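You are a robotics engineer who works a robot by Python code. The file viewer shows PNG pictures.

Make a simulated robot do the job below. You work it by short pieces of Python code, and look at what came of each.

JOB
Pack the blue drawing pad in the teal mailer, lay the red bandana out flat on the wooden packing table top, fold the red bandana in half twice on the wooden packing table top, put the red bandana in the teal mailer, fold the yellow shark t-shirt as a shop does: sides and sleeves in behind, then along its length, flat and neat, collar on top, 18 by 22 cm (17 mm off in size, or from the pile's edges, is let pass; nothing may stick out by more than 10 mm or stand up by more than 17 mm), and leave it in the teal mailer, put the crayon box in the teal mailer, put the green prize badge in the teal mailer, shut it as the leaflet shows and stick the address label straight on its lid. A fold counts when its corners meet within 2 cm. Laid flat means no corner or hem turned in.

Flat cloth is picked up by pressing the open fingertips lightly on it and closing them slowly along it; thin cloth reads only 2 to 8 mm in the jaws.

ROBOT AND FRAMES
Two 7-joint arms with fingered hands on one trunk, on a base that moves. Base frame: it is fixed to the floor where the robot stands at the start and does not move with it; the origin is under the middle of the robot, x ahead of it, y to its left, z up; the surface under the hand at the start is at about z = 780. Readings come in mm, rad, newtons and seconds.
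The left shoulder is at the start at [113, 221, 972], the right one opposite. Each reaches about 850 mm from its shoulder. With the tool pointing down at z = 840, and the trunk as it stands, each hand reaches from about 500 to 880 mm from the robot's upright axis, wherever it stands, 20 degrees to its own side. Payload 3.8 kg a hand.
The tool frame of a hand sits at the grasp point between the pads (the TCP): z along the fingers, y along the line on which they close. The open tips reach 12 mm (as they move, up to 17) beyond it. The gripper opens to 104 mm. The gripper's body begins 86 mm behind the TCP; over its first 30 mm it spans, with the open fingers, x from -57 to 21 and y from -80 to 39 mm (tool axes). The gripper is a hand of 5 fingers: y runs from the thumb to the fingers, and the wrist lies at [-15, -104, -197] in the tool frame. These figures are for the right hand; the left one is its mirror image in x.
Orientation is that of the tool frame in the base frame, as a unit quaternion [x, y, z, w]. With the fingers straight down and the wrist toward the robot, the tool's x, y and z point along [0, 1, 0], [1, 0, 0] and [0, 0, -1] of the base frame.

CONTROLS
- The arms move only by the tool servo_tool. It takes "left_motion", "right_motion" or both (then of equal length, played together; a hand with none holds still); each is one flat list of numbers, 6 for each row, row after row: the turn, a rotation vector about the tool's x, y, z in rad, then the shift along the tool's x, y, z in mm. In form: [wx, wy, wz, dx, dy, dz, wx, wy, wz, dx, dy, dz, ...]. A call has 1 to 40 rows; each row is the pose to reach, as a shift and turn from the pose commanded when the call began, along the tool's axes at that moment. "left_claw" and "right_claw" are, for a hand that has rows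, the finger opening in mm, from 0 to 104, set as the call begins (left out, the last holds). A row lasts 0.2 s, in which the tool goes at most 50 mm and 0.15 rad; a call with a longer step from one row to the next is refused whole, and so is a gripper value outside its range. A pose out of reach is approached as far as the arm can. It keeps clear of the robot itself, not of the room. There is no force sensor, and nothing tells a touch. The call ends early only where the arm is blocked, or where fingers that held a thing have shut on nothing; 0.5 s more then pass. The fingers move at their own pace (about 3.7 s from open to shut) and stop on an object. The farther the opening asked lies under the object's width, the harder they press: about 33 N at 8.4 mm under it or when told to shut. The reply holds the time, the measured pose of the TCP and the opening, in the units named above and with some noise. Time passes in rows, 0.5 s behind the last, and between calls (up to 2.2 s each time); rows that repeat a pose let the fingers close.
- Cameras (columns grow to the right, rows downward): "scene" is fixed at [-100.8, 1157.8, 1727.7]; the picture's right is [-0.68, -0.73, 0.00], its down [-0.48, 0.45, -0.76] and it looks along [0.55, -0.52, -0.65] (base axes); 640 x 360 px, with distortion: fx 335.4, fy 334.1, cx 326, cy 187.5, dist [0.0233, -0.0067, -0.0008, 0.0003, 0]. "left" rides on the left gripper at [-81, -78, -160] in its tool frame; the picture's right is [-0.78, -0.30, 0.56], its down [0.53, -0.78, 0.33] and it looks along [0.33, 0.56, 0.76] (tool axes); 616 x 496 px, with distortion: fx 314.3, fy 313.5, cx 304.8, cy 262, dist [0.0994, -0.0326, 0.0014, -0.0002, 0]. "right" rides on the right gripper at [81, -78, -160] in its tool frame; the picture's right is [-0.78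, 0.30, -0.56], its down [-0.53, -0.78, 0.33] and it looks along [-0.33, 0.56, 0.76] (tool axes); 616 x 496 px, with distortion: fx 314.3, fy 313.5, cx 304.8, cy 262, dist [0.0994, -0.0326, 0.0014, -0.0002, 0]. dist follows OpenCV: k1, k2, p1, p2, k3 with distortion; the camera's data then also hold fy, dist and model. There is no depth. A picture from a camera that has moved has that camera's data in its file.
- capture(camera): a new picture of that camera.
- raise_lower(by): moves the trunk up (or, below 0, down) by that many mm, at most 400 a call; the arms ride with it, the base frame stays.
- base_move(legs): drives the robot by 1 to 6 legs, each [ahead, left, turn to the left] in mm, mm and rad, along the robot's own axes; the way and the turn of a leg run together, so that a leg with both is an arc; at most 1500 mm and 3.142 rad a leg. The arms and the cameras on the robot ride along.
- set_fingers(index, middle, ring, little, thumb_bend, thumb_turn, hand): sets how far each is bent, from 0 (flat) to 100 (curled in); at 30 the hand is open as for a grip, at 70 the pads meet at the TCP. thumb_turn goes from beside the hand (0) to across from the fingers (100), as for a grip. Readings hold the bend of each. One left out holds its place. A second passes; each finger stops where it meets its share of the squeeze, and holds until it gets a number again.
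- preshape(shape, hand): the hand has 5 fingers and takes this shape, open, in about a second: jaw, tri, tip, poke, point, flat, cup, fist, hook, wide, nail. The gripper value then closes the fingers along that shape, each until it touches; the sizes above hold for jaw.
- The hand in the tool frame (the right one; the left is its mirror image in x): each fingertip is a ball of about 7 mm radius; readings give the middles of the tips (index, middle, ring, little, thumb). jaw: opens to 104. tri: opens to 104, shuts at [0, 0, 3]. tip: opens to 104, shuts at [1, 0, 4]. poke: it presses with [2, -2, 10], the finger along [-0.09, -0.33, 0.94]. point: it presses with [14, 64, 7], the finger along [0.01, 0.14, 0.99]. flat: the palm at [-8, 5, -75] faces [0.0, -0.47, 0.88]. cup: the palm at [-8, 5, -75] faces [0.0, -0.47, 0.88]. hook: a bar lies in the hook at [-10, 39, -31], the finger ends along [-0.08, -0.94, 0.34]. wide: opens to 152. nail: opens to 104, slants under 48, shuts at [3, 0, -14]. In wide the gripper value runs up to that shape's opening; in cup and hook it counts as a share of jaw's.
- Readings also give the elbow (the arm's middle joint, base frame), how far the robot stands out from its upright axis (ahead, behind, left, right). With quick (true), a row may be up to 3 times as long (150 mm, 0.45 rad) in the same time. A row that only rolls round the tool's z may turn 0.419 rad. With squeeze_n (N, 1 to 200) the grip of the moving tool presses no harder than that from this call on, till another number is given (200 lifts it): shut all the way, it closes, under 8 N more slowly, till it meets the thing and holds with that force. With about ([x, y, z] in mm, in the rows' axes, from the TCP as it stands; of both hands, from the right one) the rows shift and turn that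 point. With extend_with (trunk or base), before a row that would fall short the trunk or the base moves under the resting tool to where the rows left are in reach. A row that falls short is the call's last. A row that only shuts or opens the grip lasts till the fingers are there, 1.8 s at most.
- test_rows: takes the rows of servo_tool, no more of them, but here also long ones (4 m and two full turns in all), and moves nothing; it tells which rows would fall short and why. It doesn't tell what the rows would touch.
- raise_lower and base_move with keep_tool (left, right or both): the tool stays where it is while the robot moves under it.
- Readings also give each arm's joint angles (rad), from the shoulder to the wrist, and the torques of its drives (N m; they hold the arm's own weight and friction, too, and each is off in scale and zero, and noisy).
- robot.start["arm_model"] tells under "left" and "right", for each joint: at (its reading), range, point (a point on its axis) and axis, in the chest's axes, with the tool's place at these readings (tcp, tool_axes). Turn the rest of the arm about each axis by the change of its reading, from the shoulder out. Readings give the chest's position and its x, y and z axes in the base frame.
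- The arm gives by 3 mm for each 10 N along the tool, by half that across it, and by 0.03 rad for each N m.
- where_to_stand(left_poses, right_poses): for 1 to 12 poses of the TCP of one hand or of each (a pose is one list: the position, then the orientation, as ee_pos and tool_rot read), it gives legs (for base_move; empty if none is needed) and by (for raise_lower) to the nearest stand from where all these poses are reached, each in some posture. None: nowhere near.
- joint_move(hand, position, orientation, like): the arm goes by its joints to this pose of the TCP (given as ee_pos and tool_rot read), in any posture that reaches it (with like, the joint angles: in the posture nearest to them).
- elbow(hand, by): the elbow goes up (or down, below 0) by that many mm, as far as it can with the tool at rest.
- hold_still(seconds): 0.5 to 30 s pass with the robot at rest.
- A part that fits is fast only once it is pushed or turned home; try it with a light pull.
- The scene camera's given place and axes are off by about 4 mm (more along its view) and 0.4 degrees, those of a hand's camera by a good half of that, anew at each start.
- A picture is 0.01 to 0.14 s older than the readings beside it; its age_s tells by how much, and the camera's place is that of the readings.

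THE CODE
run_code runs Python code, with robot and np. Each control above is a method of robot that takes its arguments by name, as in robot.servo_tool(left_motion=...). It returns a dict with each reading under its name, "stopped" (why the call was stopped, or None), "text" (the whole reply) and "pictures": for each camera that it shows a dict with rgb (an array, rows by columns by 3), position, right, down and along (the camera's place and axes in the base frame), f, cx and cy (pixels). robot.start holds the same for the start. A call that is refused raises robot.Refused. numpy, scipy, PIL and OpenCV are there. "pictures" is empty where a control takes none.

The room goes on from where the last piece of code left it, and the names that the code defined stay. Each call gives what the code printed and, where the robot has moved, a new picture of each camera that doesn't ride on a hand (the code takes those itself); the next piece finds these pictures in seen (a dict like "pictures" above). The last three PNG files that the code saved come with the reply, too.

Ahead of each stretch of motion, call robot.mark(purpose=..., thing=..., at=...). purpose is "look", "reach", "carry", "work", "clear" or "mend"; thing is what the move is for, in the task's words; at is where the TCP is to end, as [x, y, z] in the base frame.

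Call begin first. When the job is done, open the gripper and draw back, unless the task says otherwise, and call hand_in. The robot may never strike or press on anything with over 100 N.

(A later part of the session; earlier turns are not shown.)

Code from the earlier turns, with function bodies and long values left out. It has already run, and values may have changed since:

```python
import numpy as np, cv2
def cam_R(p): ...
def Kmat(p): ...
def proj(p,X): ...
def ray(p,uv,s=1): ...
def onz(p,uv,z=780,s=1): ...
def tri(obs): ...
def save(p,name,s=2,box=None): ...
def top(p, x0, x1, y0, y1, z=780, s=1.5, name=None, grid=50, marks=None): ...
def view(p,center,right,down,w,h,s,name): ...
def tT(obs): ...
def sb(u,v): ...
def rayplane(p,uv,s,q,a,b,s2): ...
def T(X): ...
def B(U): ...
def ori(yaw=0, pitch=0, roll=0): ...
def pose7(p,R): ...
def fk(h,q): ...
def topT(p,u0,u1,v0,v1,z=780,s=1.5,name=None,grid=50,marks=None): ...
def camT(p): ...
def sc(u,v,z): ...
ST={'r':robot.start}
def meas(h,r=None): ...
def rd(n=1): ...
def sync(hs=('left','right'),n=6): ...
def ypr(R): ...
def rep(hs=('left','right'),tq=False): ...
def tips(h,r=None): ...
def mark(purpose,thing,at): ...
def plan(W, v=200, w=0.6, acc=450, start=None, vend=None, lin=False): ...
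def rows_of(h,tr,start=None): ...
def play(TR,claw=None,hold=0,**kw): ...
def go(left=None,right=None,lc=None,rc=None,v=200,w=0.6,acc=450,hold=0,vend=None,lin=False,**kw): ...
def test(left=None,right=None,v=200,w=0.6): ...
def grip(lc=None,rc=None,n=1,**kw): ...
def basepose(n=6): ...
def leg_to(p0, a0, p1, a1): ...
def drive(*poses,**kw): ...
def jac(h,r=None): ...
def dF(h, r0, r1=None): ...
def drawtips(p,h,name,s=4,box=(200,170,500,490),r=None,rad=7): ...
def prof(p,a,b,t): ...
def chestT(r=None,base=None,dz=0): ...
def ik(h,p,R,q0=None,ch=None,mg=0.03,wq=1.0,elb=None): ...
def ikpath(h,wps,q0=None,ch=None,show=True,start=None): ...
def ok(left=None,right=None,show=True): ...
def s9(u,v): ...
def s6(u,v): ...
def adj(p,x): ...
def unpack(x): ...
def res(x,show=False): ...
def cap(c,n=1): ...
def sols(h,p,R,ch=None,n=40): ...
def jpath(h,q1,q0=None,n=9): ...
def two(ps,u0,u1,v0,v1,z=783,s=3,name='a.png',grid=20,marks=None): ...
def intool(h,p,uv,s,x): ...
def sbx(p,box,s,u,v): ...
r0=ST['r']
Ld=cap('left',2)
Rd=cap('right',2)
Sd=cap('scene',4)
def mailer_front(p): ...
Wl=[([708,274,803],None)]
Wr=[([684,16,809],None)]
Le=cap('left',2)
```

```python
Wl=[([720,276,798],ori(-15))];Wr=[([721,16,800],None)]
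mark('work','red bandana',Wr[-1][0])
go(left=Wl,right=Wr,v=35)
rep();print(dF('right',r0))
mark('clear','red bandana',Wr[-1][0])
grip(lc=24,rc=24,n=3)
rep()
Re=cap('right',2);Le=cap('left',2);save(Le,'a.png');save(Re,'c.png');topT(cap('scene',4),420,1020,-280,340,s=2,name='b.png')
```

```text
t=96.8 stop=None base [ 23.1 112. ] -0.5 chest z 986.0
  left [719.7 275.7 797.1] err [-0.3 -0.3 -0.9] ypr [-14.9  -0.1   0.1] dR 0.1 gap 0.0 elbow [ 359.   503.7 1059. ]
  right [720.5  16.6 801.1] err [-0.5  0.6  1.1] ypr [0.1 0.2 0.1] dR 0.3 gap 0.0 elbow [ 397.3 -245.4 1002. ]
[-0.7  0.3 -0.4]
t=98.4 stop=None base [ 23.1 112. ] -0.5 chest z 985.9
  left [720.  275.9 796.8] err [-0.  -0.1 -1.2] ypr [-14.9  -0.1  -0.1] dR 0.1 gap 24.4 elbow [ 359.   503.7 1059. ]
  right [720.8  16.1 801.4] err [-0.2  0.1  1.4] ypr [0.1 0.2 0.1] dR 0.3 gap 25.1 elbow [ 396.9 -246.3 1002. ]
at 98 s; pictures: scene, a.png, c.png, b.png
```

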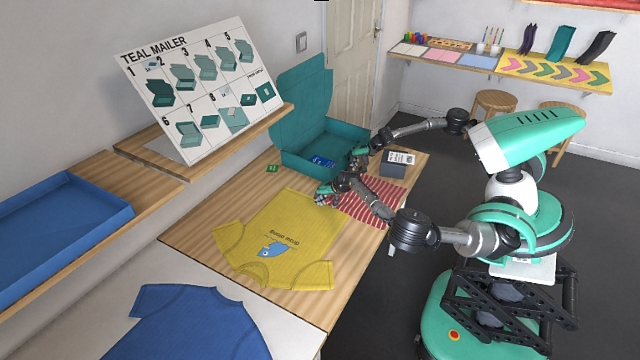

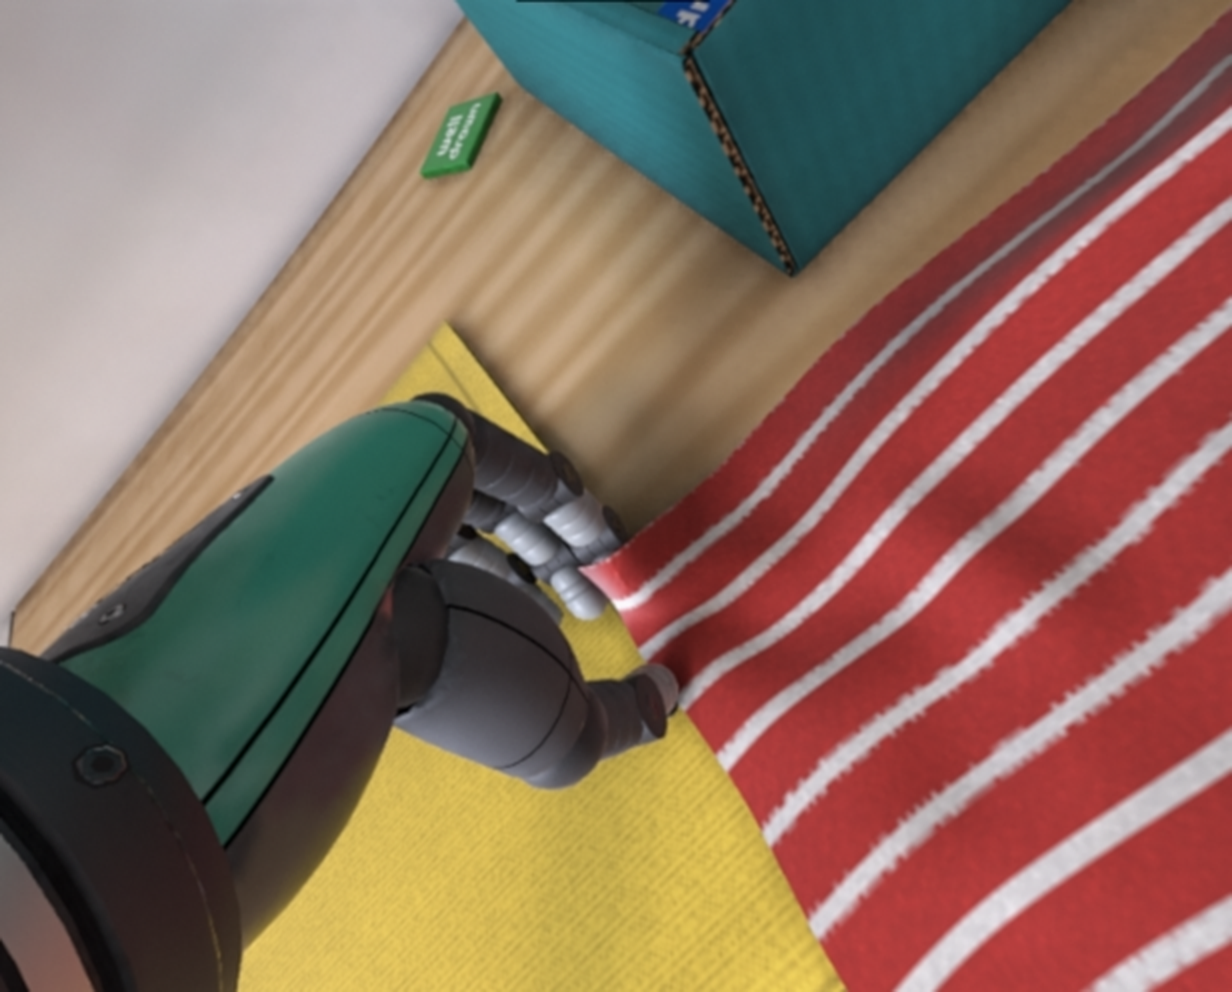

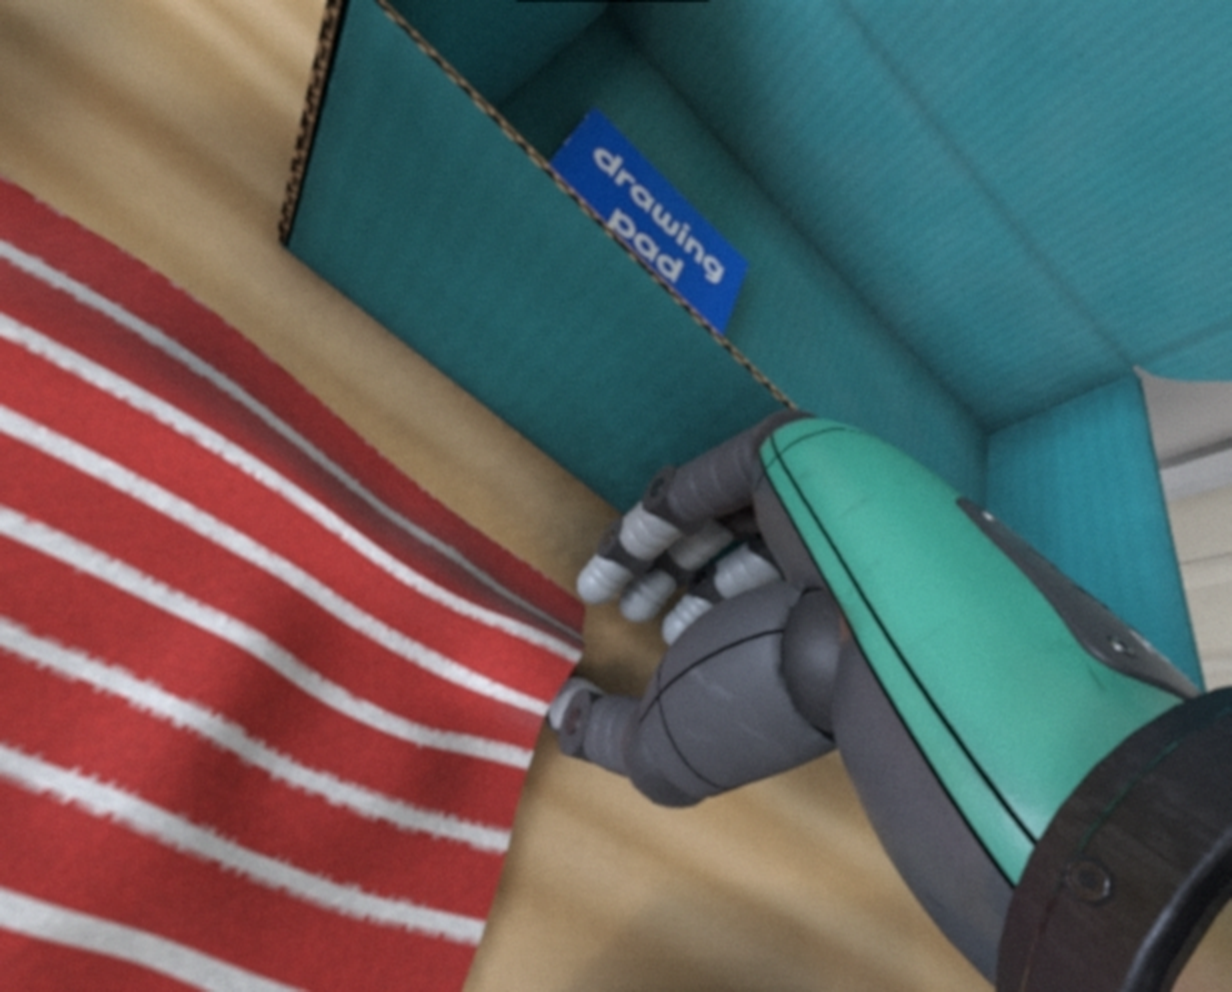

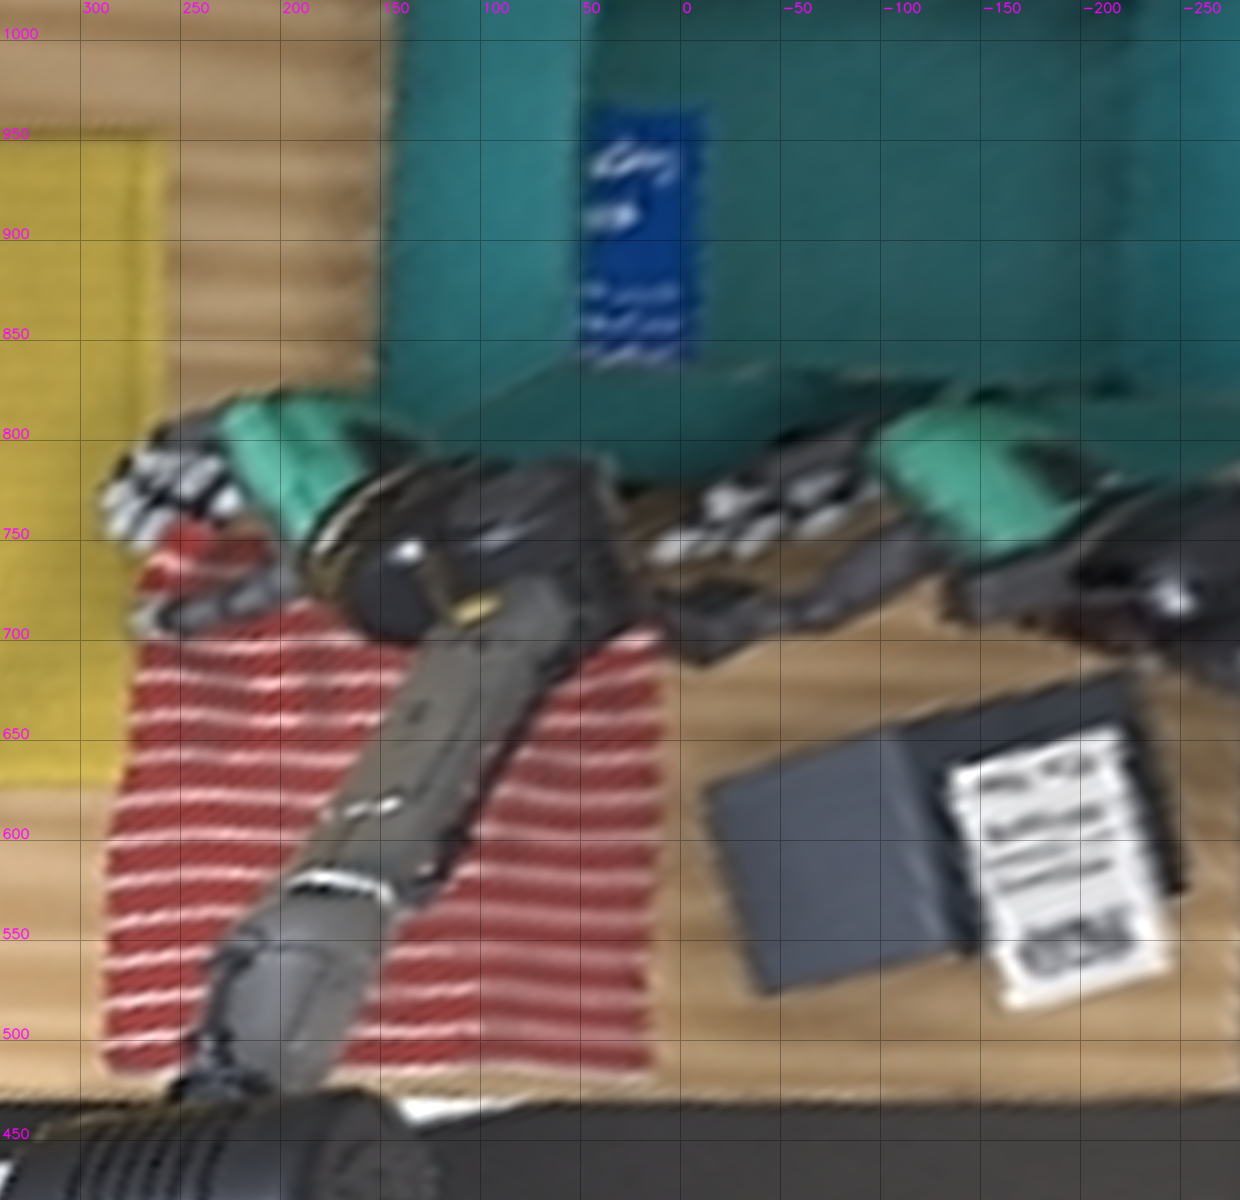

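```python
Wl=[([730,282,803],None),([728,285,835],None),([660,262,885],ori(-10))]
Wr=[([720,14,812],None),([712,16,850],None),([655,45,893],ori(8))]
mark('clear','red bandana',Wl[-1][0])
if ok(left=Wl,right=Wr): go(left=Wl,right=Wr,v=110,lc=36,rc=30)
rep()
Re=cap('right',3);Le=cap('left',3);Se=cap('scene',6)
two([Le,Re],460,800,-40,320,z=782,s=2.2);save(Le,'b.png');topT(Se,420,1200,-300,340,s=1.6,name='c.png')
```

```text
t=100.6 stop=None base [ 23.  111.9] -0.5 chest z 986.5
  left [659.9 262.2 884.2] err [-0.1  0.2 -0.8] ypr [-9.8 -0.2  0.2] dR 0.3 gap 35.4 elbow [ 321.8  521.8 1098. ]
  right [655.1  44.7 893.8] err [ 0.1 -0.3  0.8] ypr [ 8.   0.2 -0.1] dR 0.3 gap 29.3 elbow [ 379.6 -260.8 1043. ]
at 101 s; pictures: scene, a.png, b.png, c.png
```

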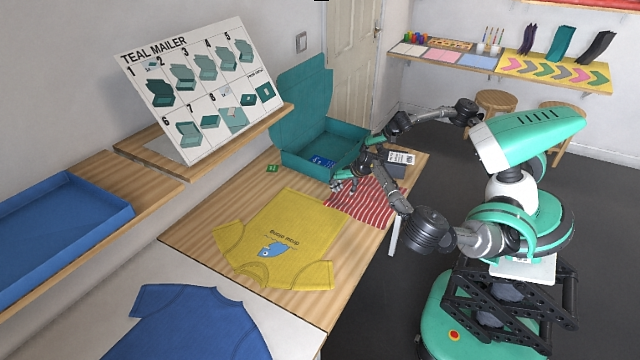

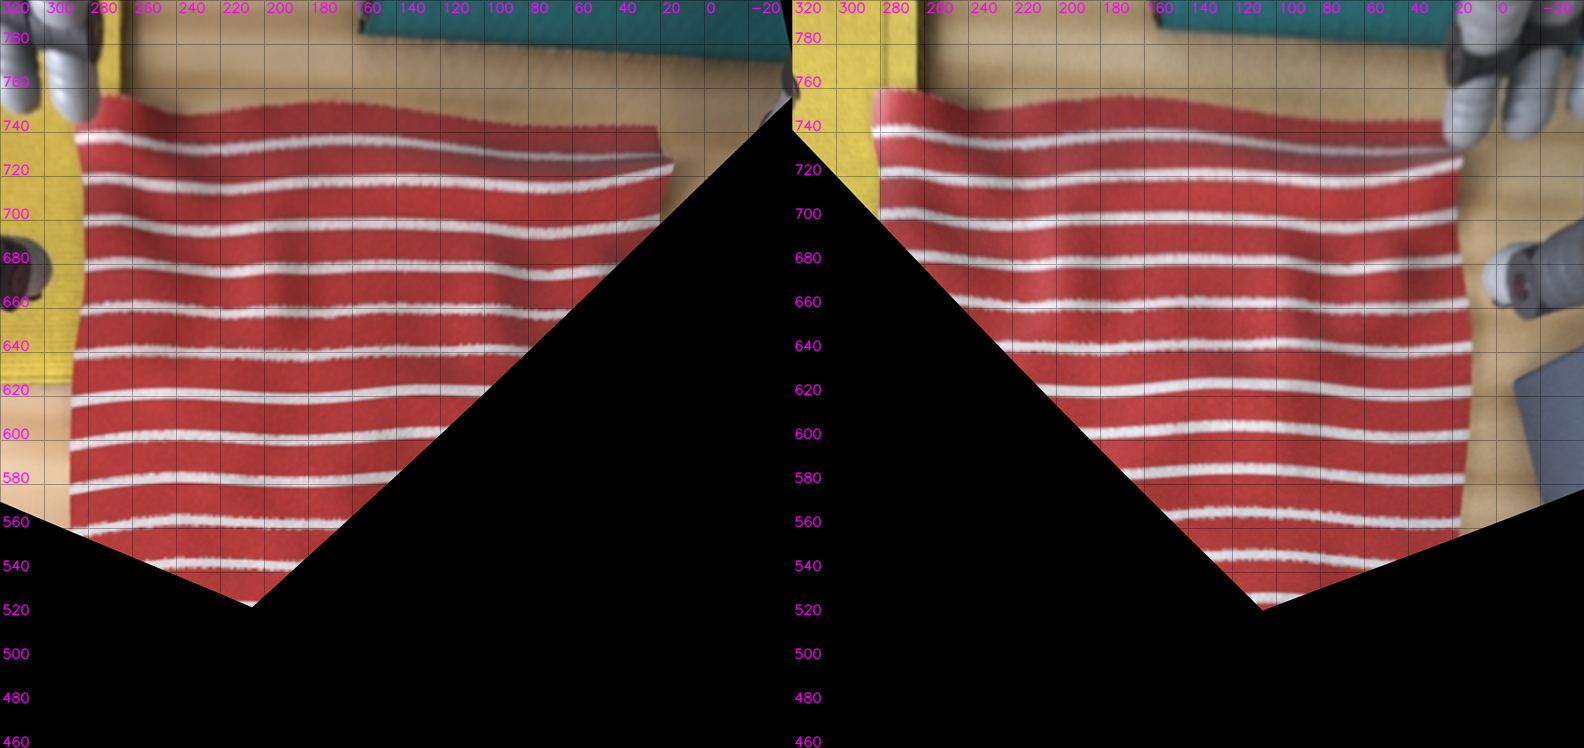

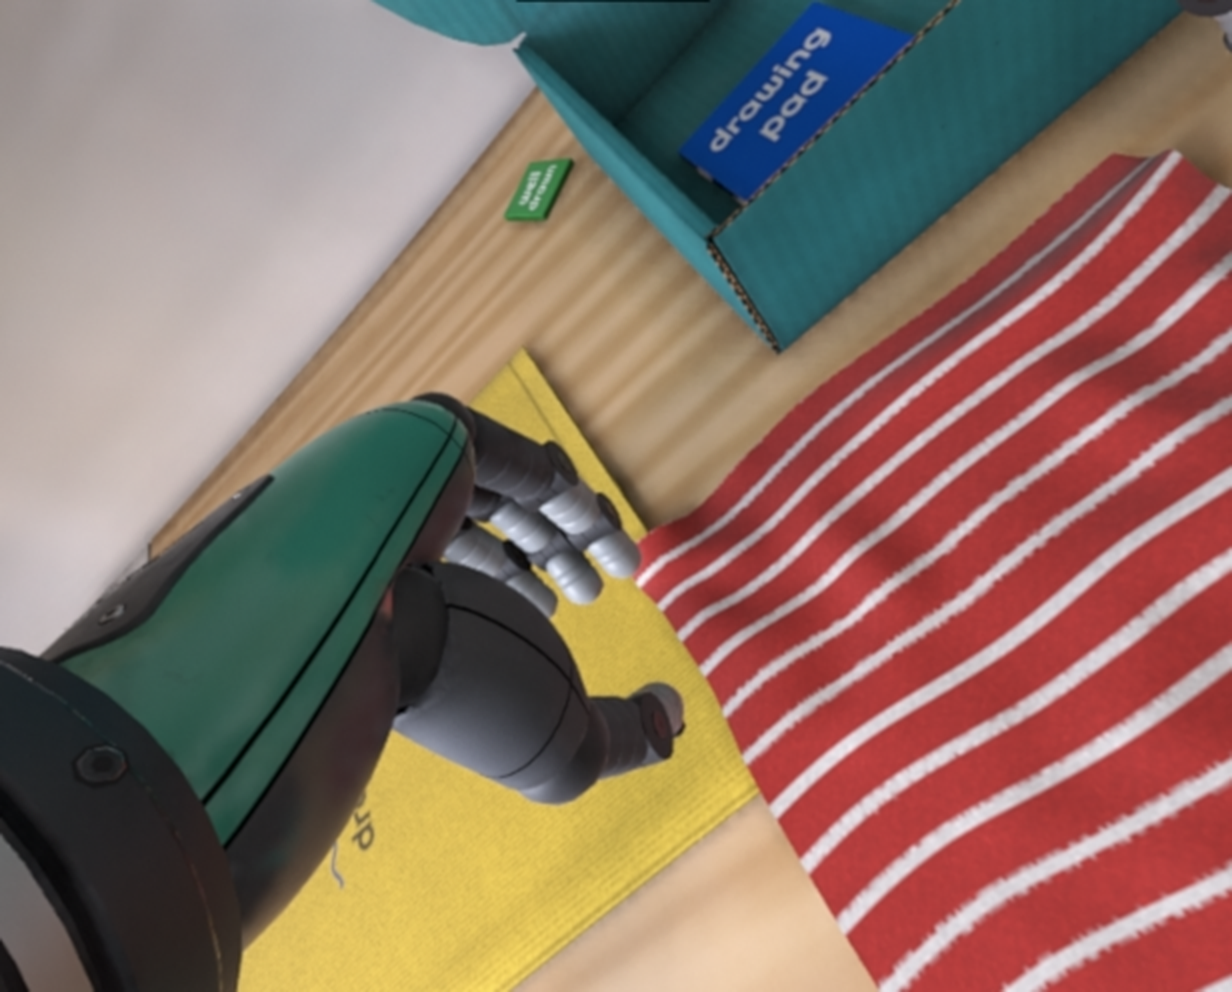

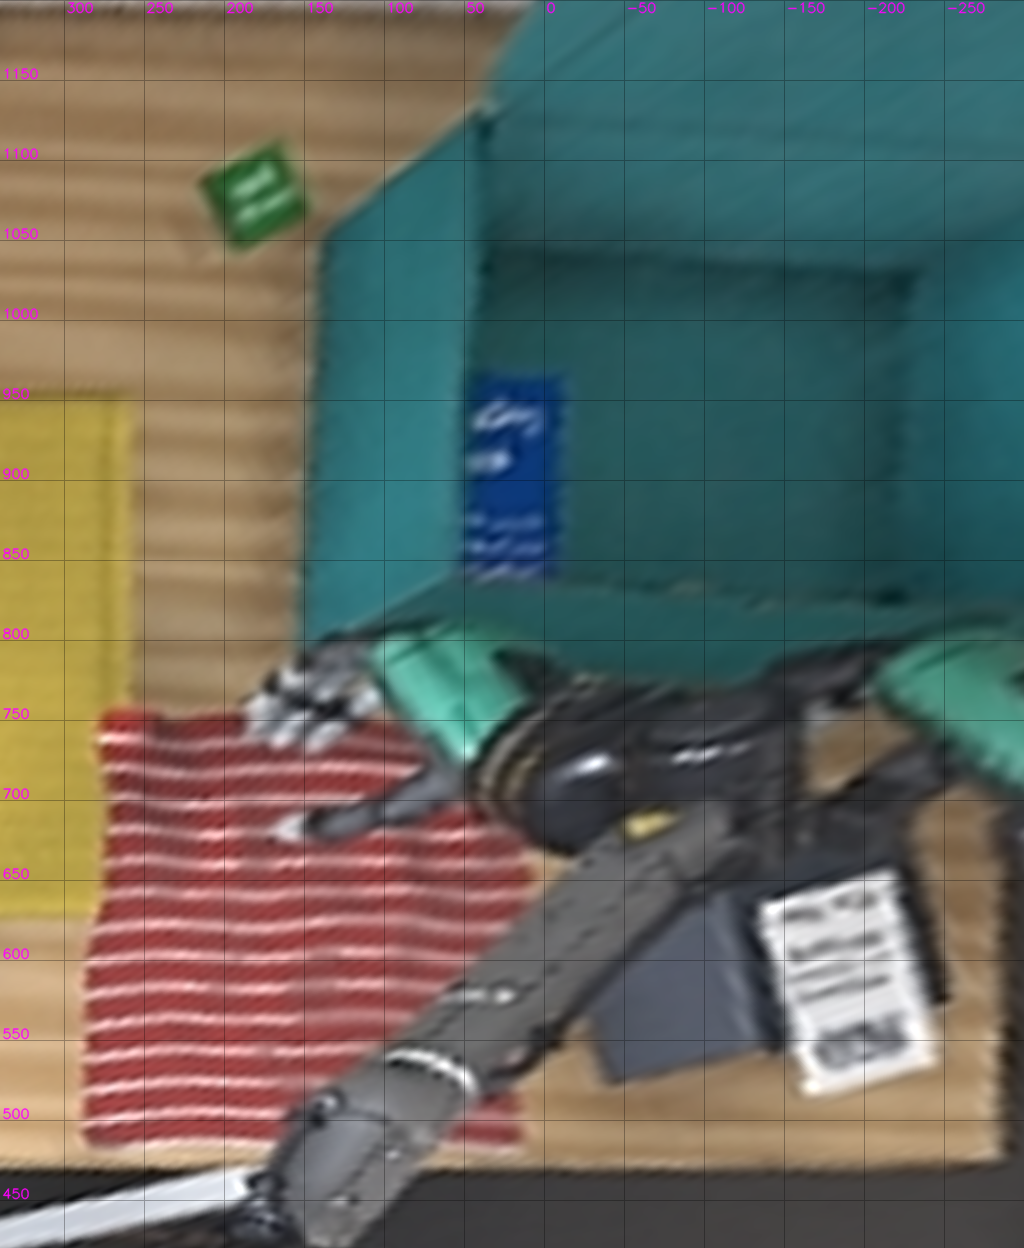

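```python
Wr=[([715,38,850],ori(0,18)),([735,33,815],ori(0,24)),([736,33,792.5],None)]
mark('work','red bandana',[750,32,792.5])
if ok(right=Wr):
    r0=ST['r']
    go(right=Wr,rc=0,v=100,vend=(35,15));rep(['right']);print(tips('right'))
    go(right=[([749,32,792.5],None),([750,32,803],None),([725,40,850],ori(2,15)),([660,52,890],ori(8,0))],v=70,lin=False)
rep()
Re=cap('right',3);Le=cap('left',3)
two([Le,Re],560,800,-40,320,z=782,s=2.2);save(Le,'b.png')
```

```text
t=103.1 stop=None base [ 23. 112.] -0.5 chest z 986.6
  right [735.2  33.3 794.8] err [-0.8  0.3  2.3] ypr [ 0.1 24.1 -0.2] dR 0.2 gap 0.0 elbow [ 390.4 -259.9  984. ]
[[738.2  39.4 791.6]
 [737.6  22.9 791.1]
 [735.1   5.  795.4]
 [733.   -9.1 806.9]
 [732.5  31.3 790.5]]
t=106.0 stop=None base [ 23.1 111.9] -0.5 chest z 984.9
  left [659.8 262.1 884.4] err [-0.2  0.1 -0.6] ypr [-9.8 -0.2  0.2] dR 0.3 gap 35.4 elbow [ 321.9  521.9 1096.1]
  right [659.5  51.7 891.6] err [-0.5 -0.3  1.6] ypr [ 7.9  0.2 -0.1] dR 0.3 gap 0.0 elbow [ 384.1 -253.6 1045. ]
at 106 s; pictures: scene, t.png, a.png, b.png
```

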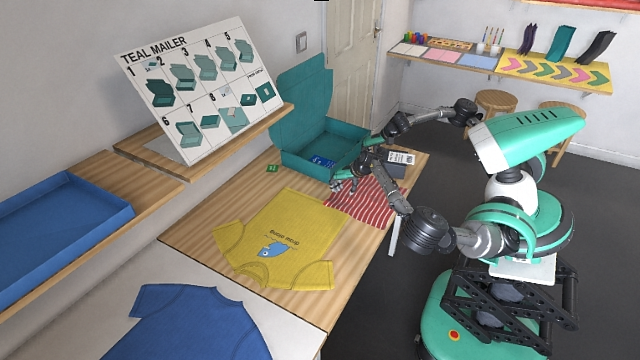

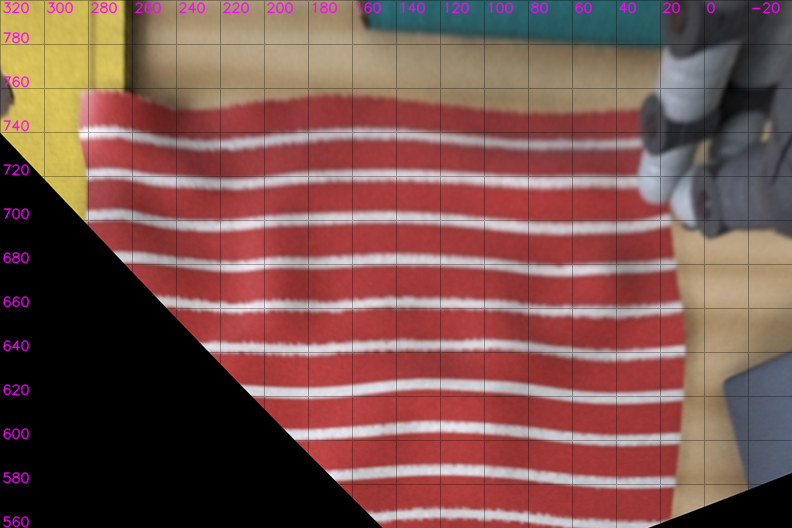

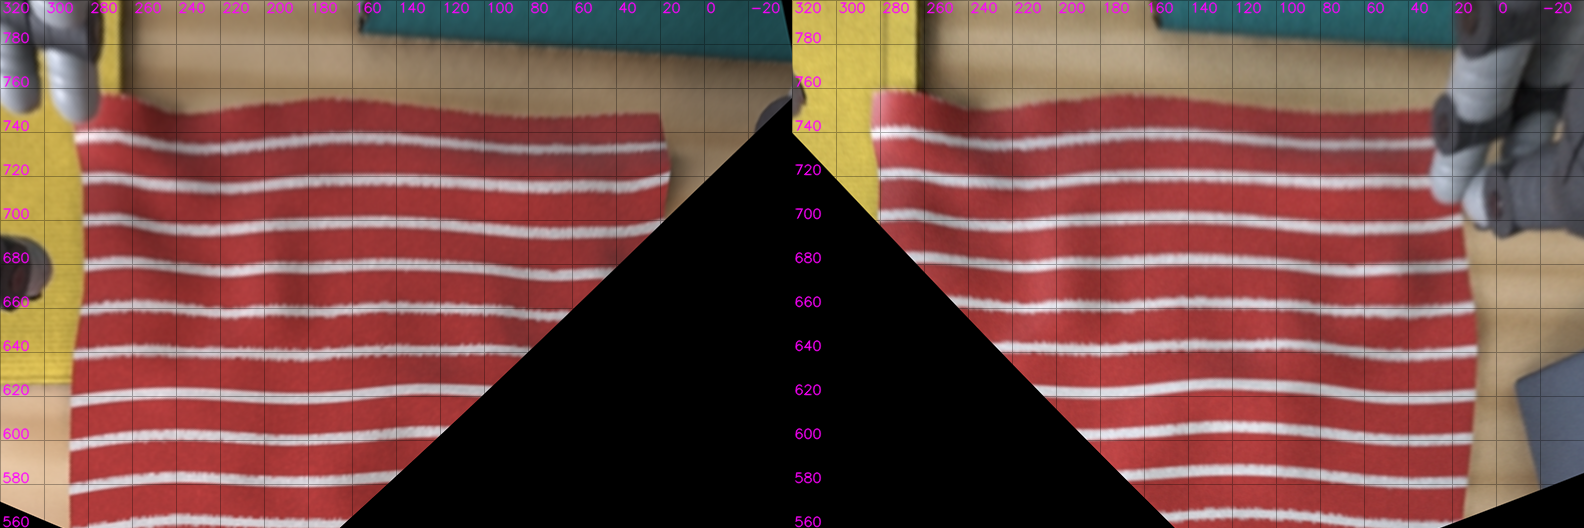

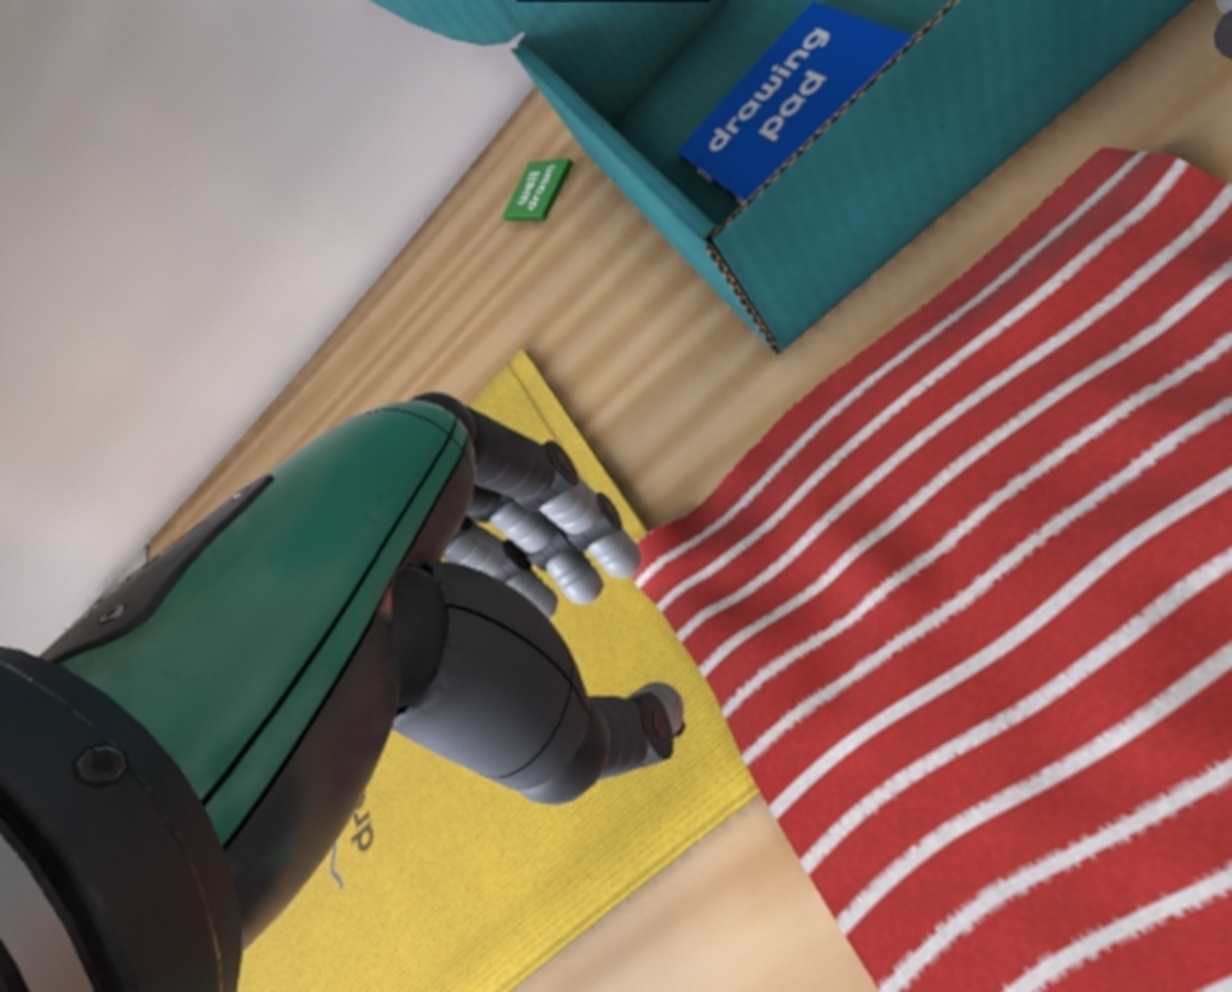

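```python
gl=np.array([618.5,245,788.5]);gr=np.array([618.5,54,793.]);Rl=ori(-13,0,5);Rr=ori(13,0,-5)
print('little tips',gl+Rl@[43,25,-13],gr+Rr@[-43,25,-13])
Wl=[(gl+[4,2,45],Rl),(gl,None)];Wr=[(gr+[4,0,45],Rr),(gr,None)]
print(ok(left=Wl,right=Wr))
Fl=[(gl+d,R) for d,R in [([30,0,80],None),([68,0,140],None),([35,0,122],None),([-35,0,85],None),([-85,0,30],ori(-13,8,5)),([-108,0,6],ori(-13,12,5))]]
Fr=[(gr+d,R) for d,R in [([30,0,80],None),([68,0,140],None),([35,0,122],None),([-35,0,85],None),([-85,0,30],ori(13,8,-5)),([-108,0,6],ori(13,12,-5))]]
print(ok(left=Wl+Fl,right=Wr+Fr))
print('cams',gl+Rl@[-81,-78,-160],gr+Rr@[81,-78,-160])
```

```text
little tips [652.2 280.  805.2] [652.2  19.  809.7]
True
15 rows: left hand would fall short: row 15 (row 15: joint 4 at its end (1 is at the shoulder); short by 11.0 mm and 0.017 rad; the last pose is in reach with the trunk moved by 50.0 mm; with extend_with the robot looks for a place from which the rows are in reach)
left 
False
cams [521.2 170.3 940.8] [521.2 128.7 945.3]
at 106 s; pictures: scene
```

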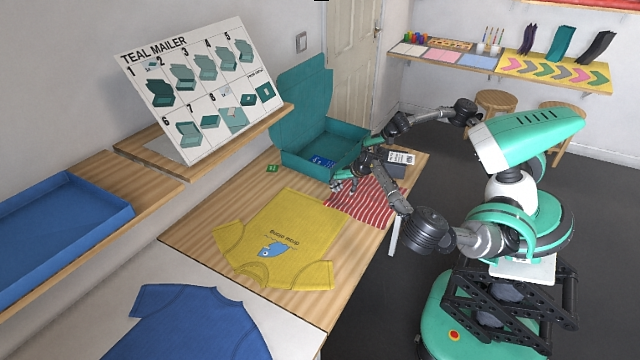

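```python
gl=np.array([618.5,246,788.]);gr=np.array([618.5,54,792.5]);Rl=ori(-16,0,2);Rr=ori(16,0,-2)
print('cams',gl+Rl@[-81,-78,-160],gr+Rr@[81,-78,-160])
Wl=[(gl+[6,3,45],Rl),(gl,None)];Wr=[(gr+[6,0,45],Rr),(gr,None)]
D=[[30,0,80],[68,0,140],[35,0,122],[-35,0,85],[-83,0,30],[-104,0,6]]
Fl=[(gl+d,None) for d in D];Fr=[(gr+d,None) for d in D]
if ok(left=Wl+Fl,right=Wr+Fr):
    mark('reach','red bandana',gl)
    go(left=Wl,right=Wr,lc=34,rc=34,v=90,vend=(35,15),hold=0)
    rep();print(tips('left'),tips('right'))
    Re=cap('right',1);Le=cap('left',1);two([Le,Re],560,700,-10,310,z=782,s=2.5)
    mark('work','red bandana',gl)
    grip(lc=0,rc=0,n=1);rep()
    save(cap('left',2),'b.png');save(cap('right',2),'c.png')
```

```text
cams [519.7 184.3 945.1] [519.7 115.7 949.6]
t=108.3 stop=None base [ 23.  111.9] -0.5 chest z 984.8
  left [618.5 244.8 789.5] err [ 0.  -1.2  1.5] ypr [-16.    0.1   1.9] dR 0.2 gap 34.6 elbow [ 325.7  533.3 1071.1]
  right [618.4  53.9 794.3] err [-0.1 -0.1  1.8] ypr [15.8  0.3 -1.8] dR 0.4 gap 35.4 elbow [ 375.8 -279.4 1004.9]
[[639.6 232.4 785.6]
 [643.6 250.  786.1]
 [650.4 264.5 790.8]
 [655.  277.6 803.2]
 [595.1 252.3 786.7]] [[639.9  66.4 790.5]
 [644.5  49.7 789.9]
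 [648.9  33.4 794.7]
 [654.5  20.1 808.6]
 [593.6  46.2 792.3]]
t=111.0 stop=None base [ 23.1 112. ] -0.5 chest z 984.7
  left [618.1 245.1 790.5] err [-0.4 -0.9  2.5] ypr [-16.1   0.    1.9] dR 0.1 gap 0.0 elbow [ 324.6  533.7 1070.9]
  right [617.9  53.9 794.2] err [-0.6 -0.1  1.7] ypr [15.8  0.3 -1.7] dR 0.4 gap 0.0 elbow [ 375.8 -279.4 1004. ]
at 113 s; pictures: scene, a.png, b.png, c.png
```

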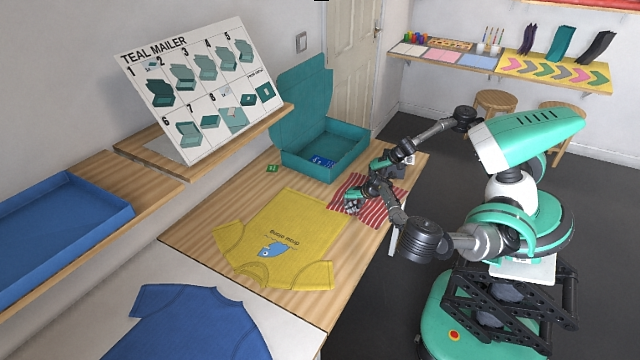

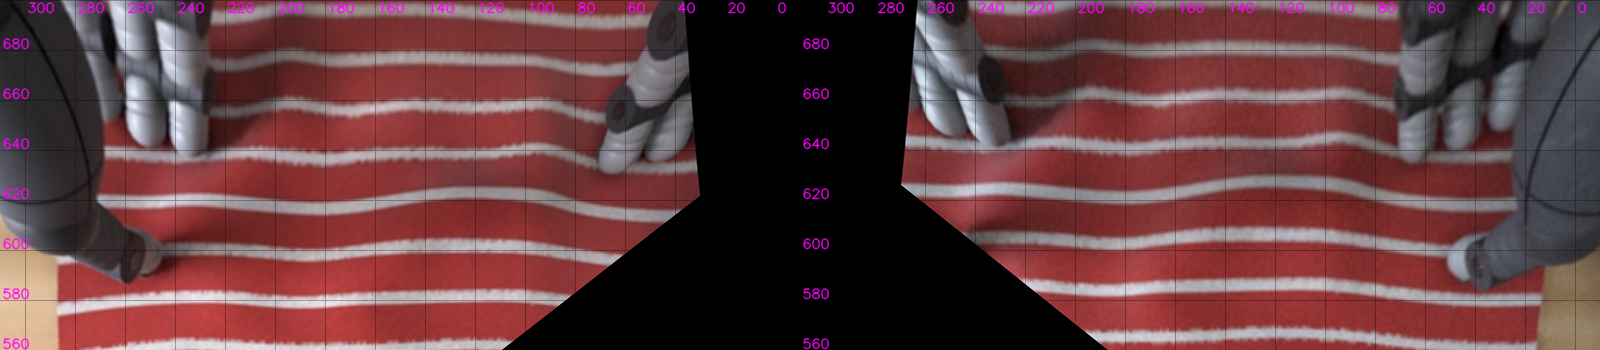

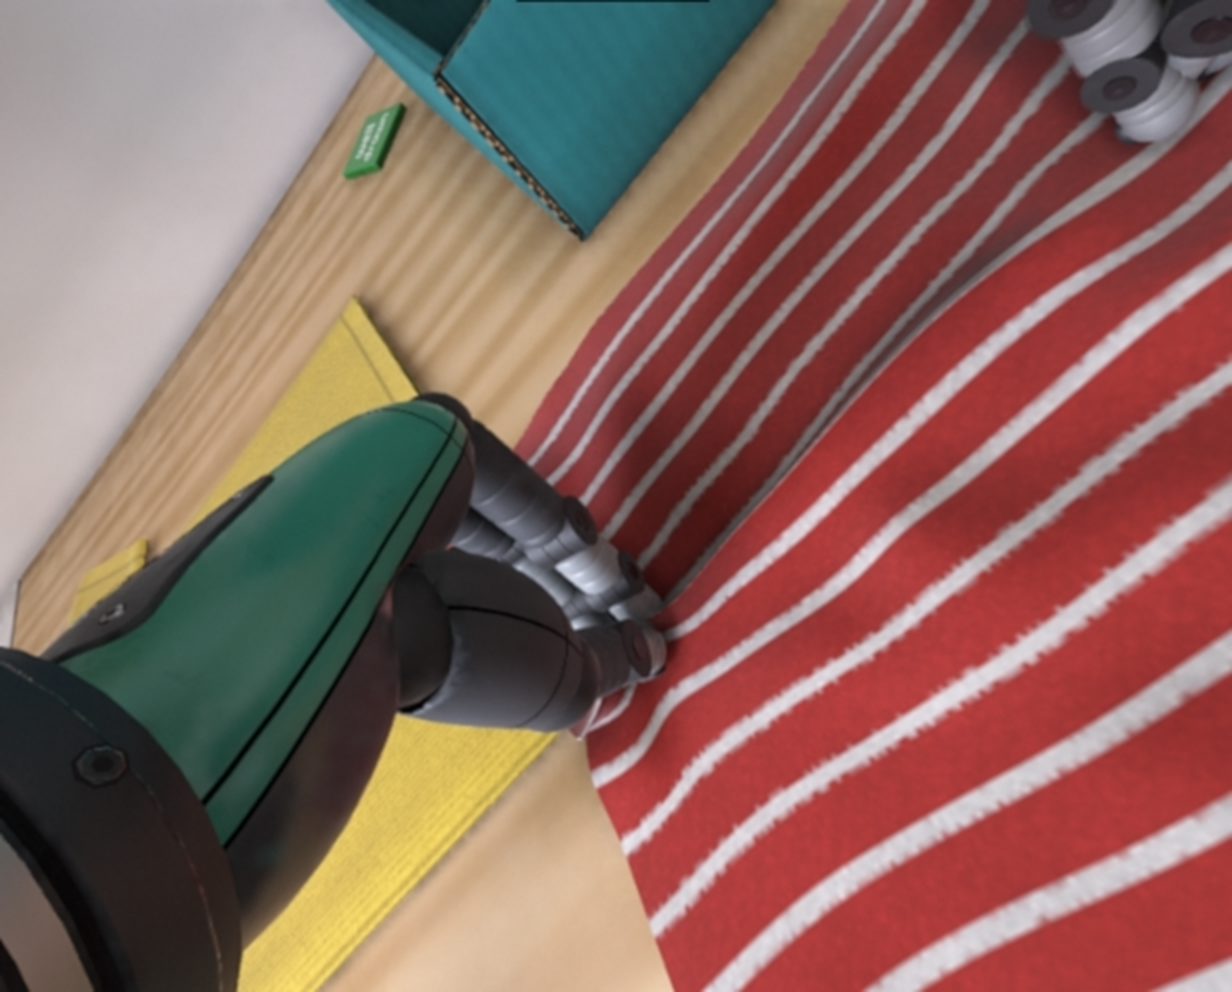

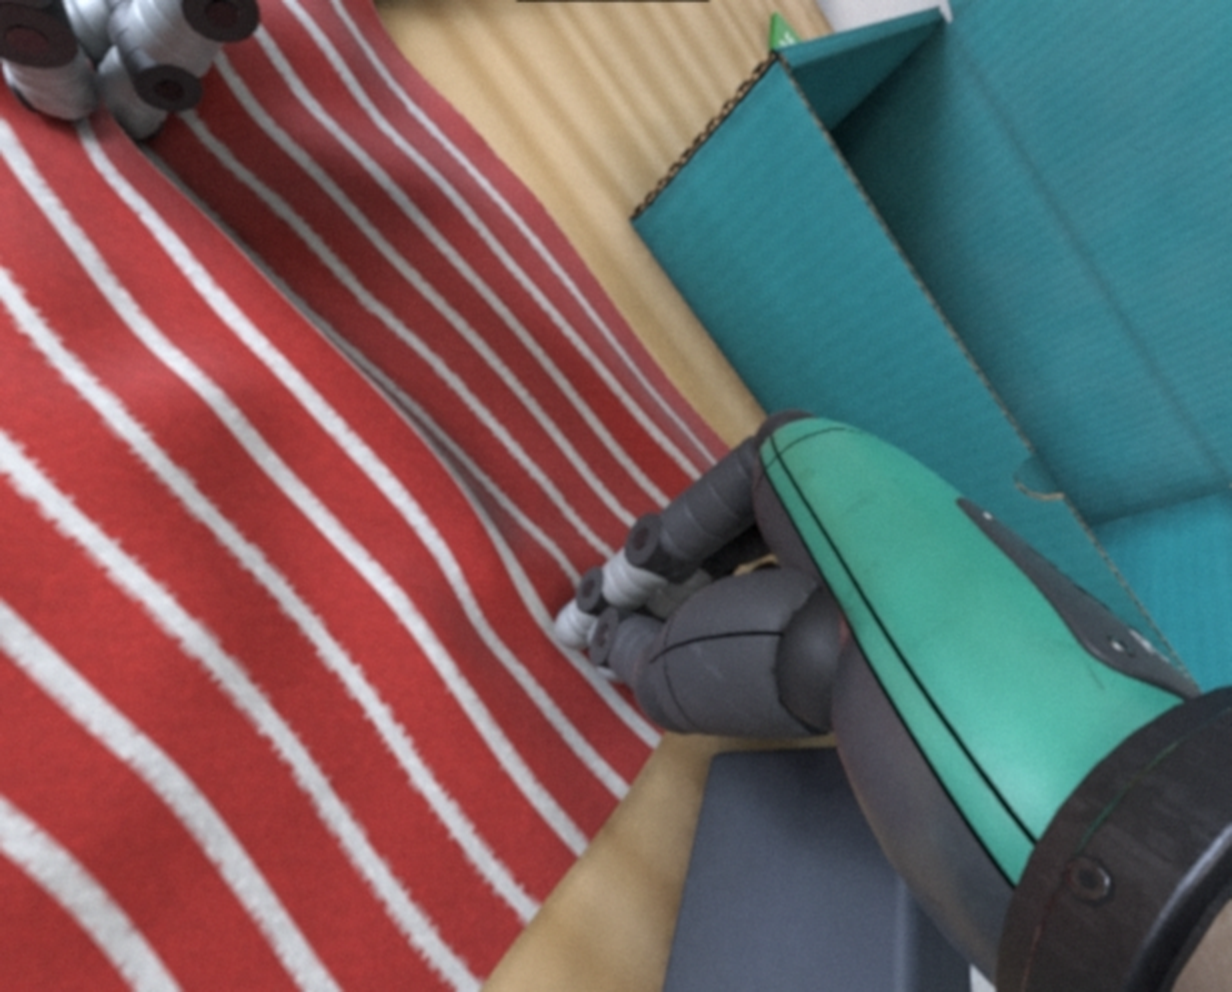

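```python
mark('mend','red bandana',[606,54,808])
go(right=[([617,54,803],None),([608,54,808],ori(16,2.5,-2))],rc=38,v=25,hold=2)
rep()
Re=cap('right',2);Le=cap('left',2);two([Le,Re],470,780,-10,310,z=782,s=2.5);topT(cap('scene',4),420,820,-100,340,s=2.5,name='c.png')
```

```text
t=114.8 stop=None base [ 23.1 112. ] -0.5 chest z 986.1
  left [618.1 245.1 790.5] err [-0.4 -0.9  2.5] ypr [-16.1   0.    1.8] dR 0.2 gap 0.0 elbow [ 324.5  533.5 1072. ]
  right [607.6  53.5 808.6] err [-0.4 -0.5  0.6] ypr [16.   2.6 -2. ] dR 0.1 gap 37.9 elbow [ 369.3 -286.8 1013.1]
at 115 s; pictures: scene, t.png, a.png, c.png
```

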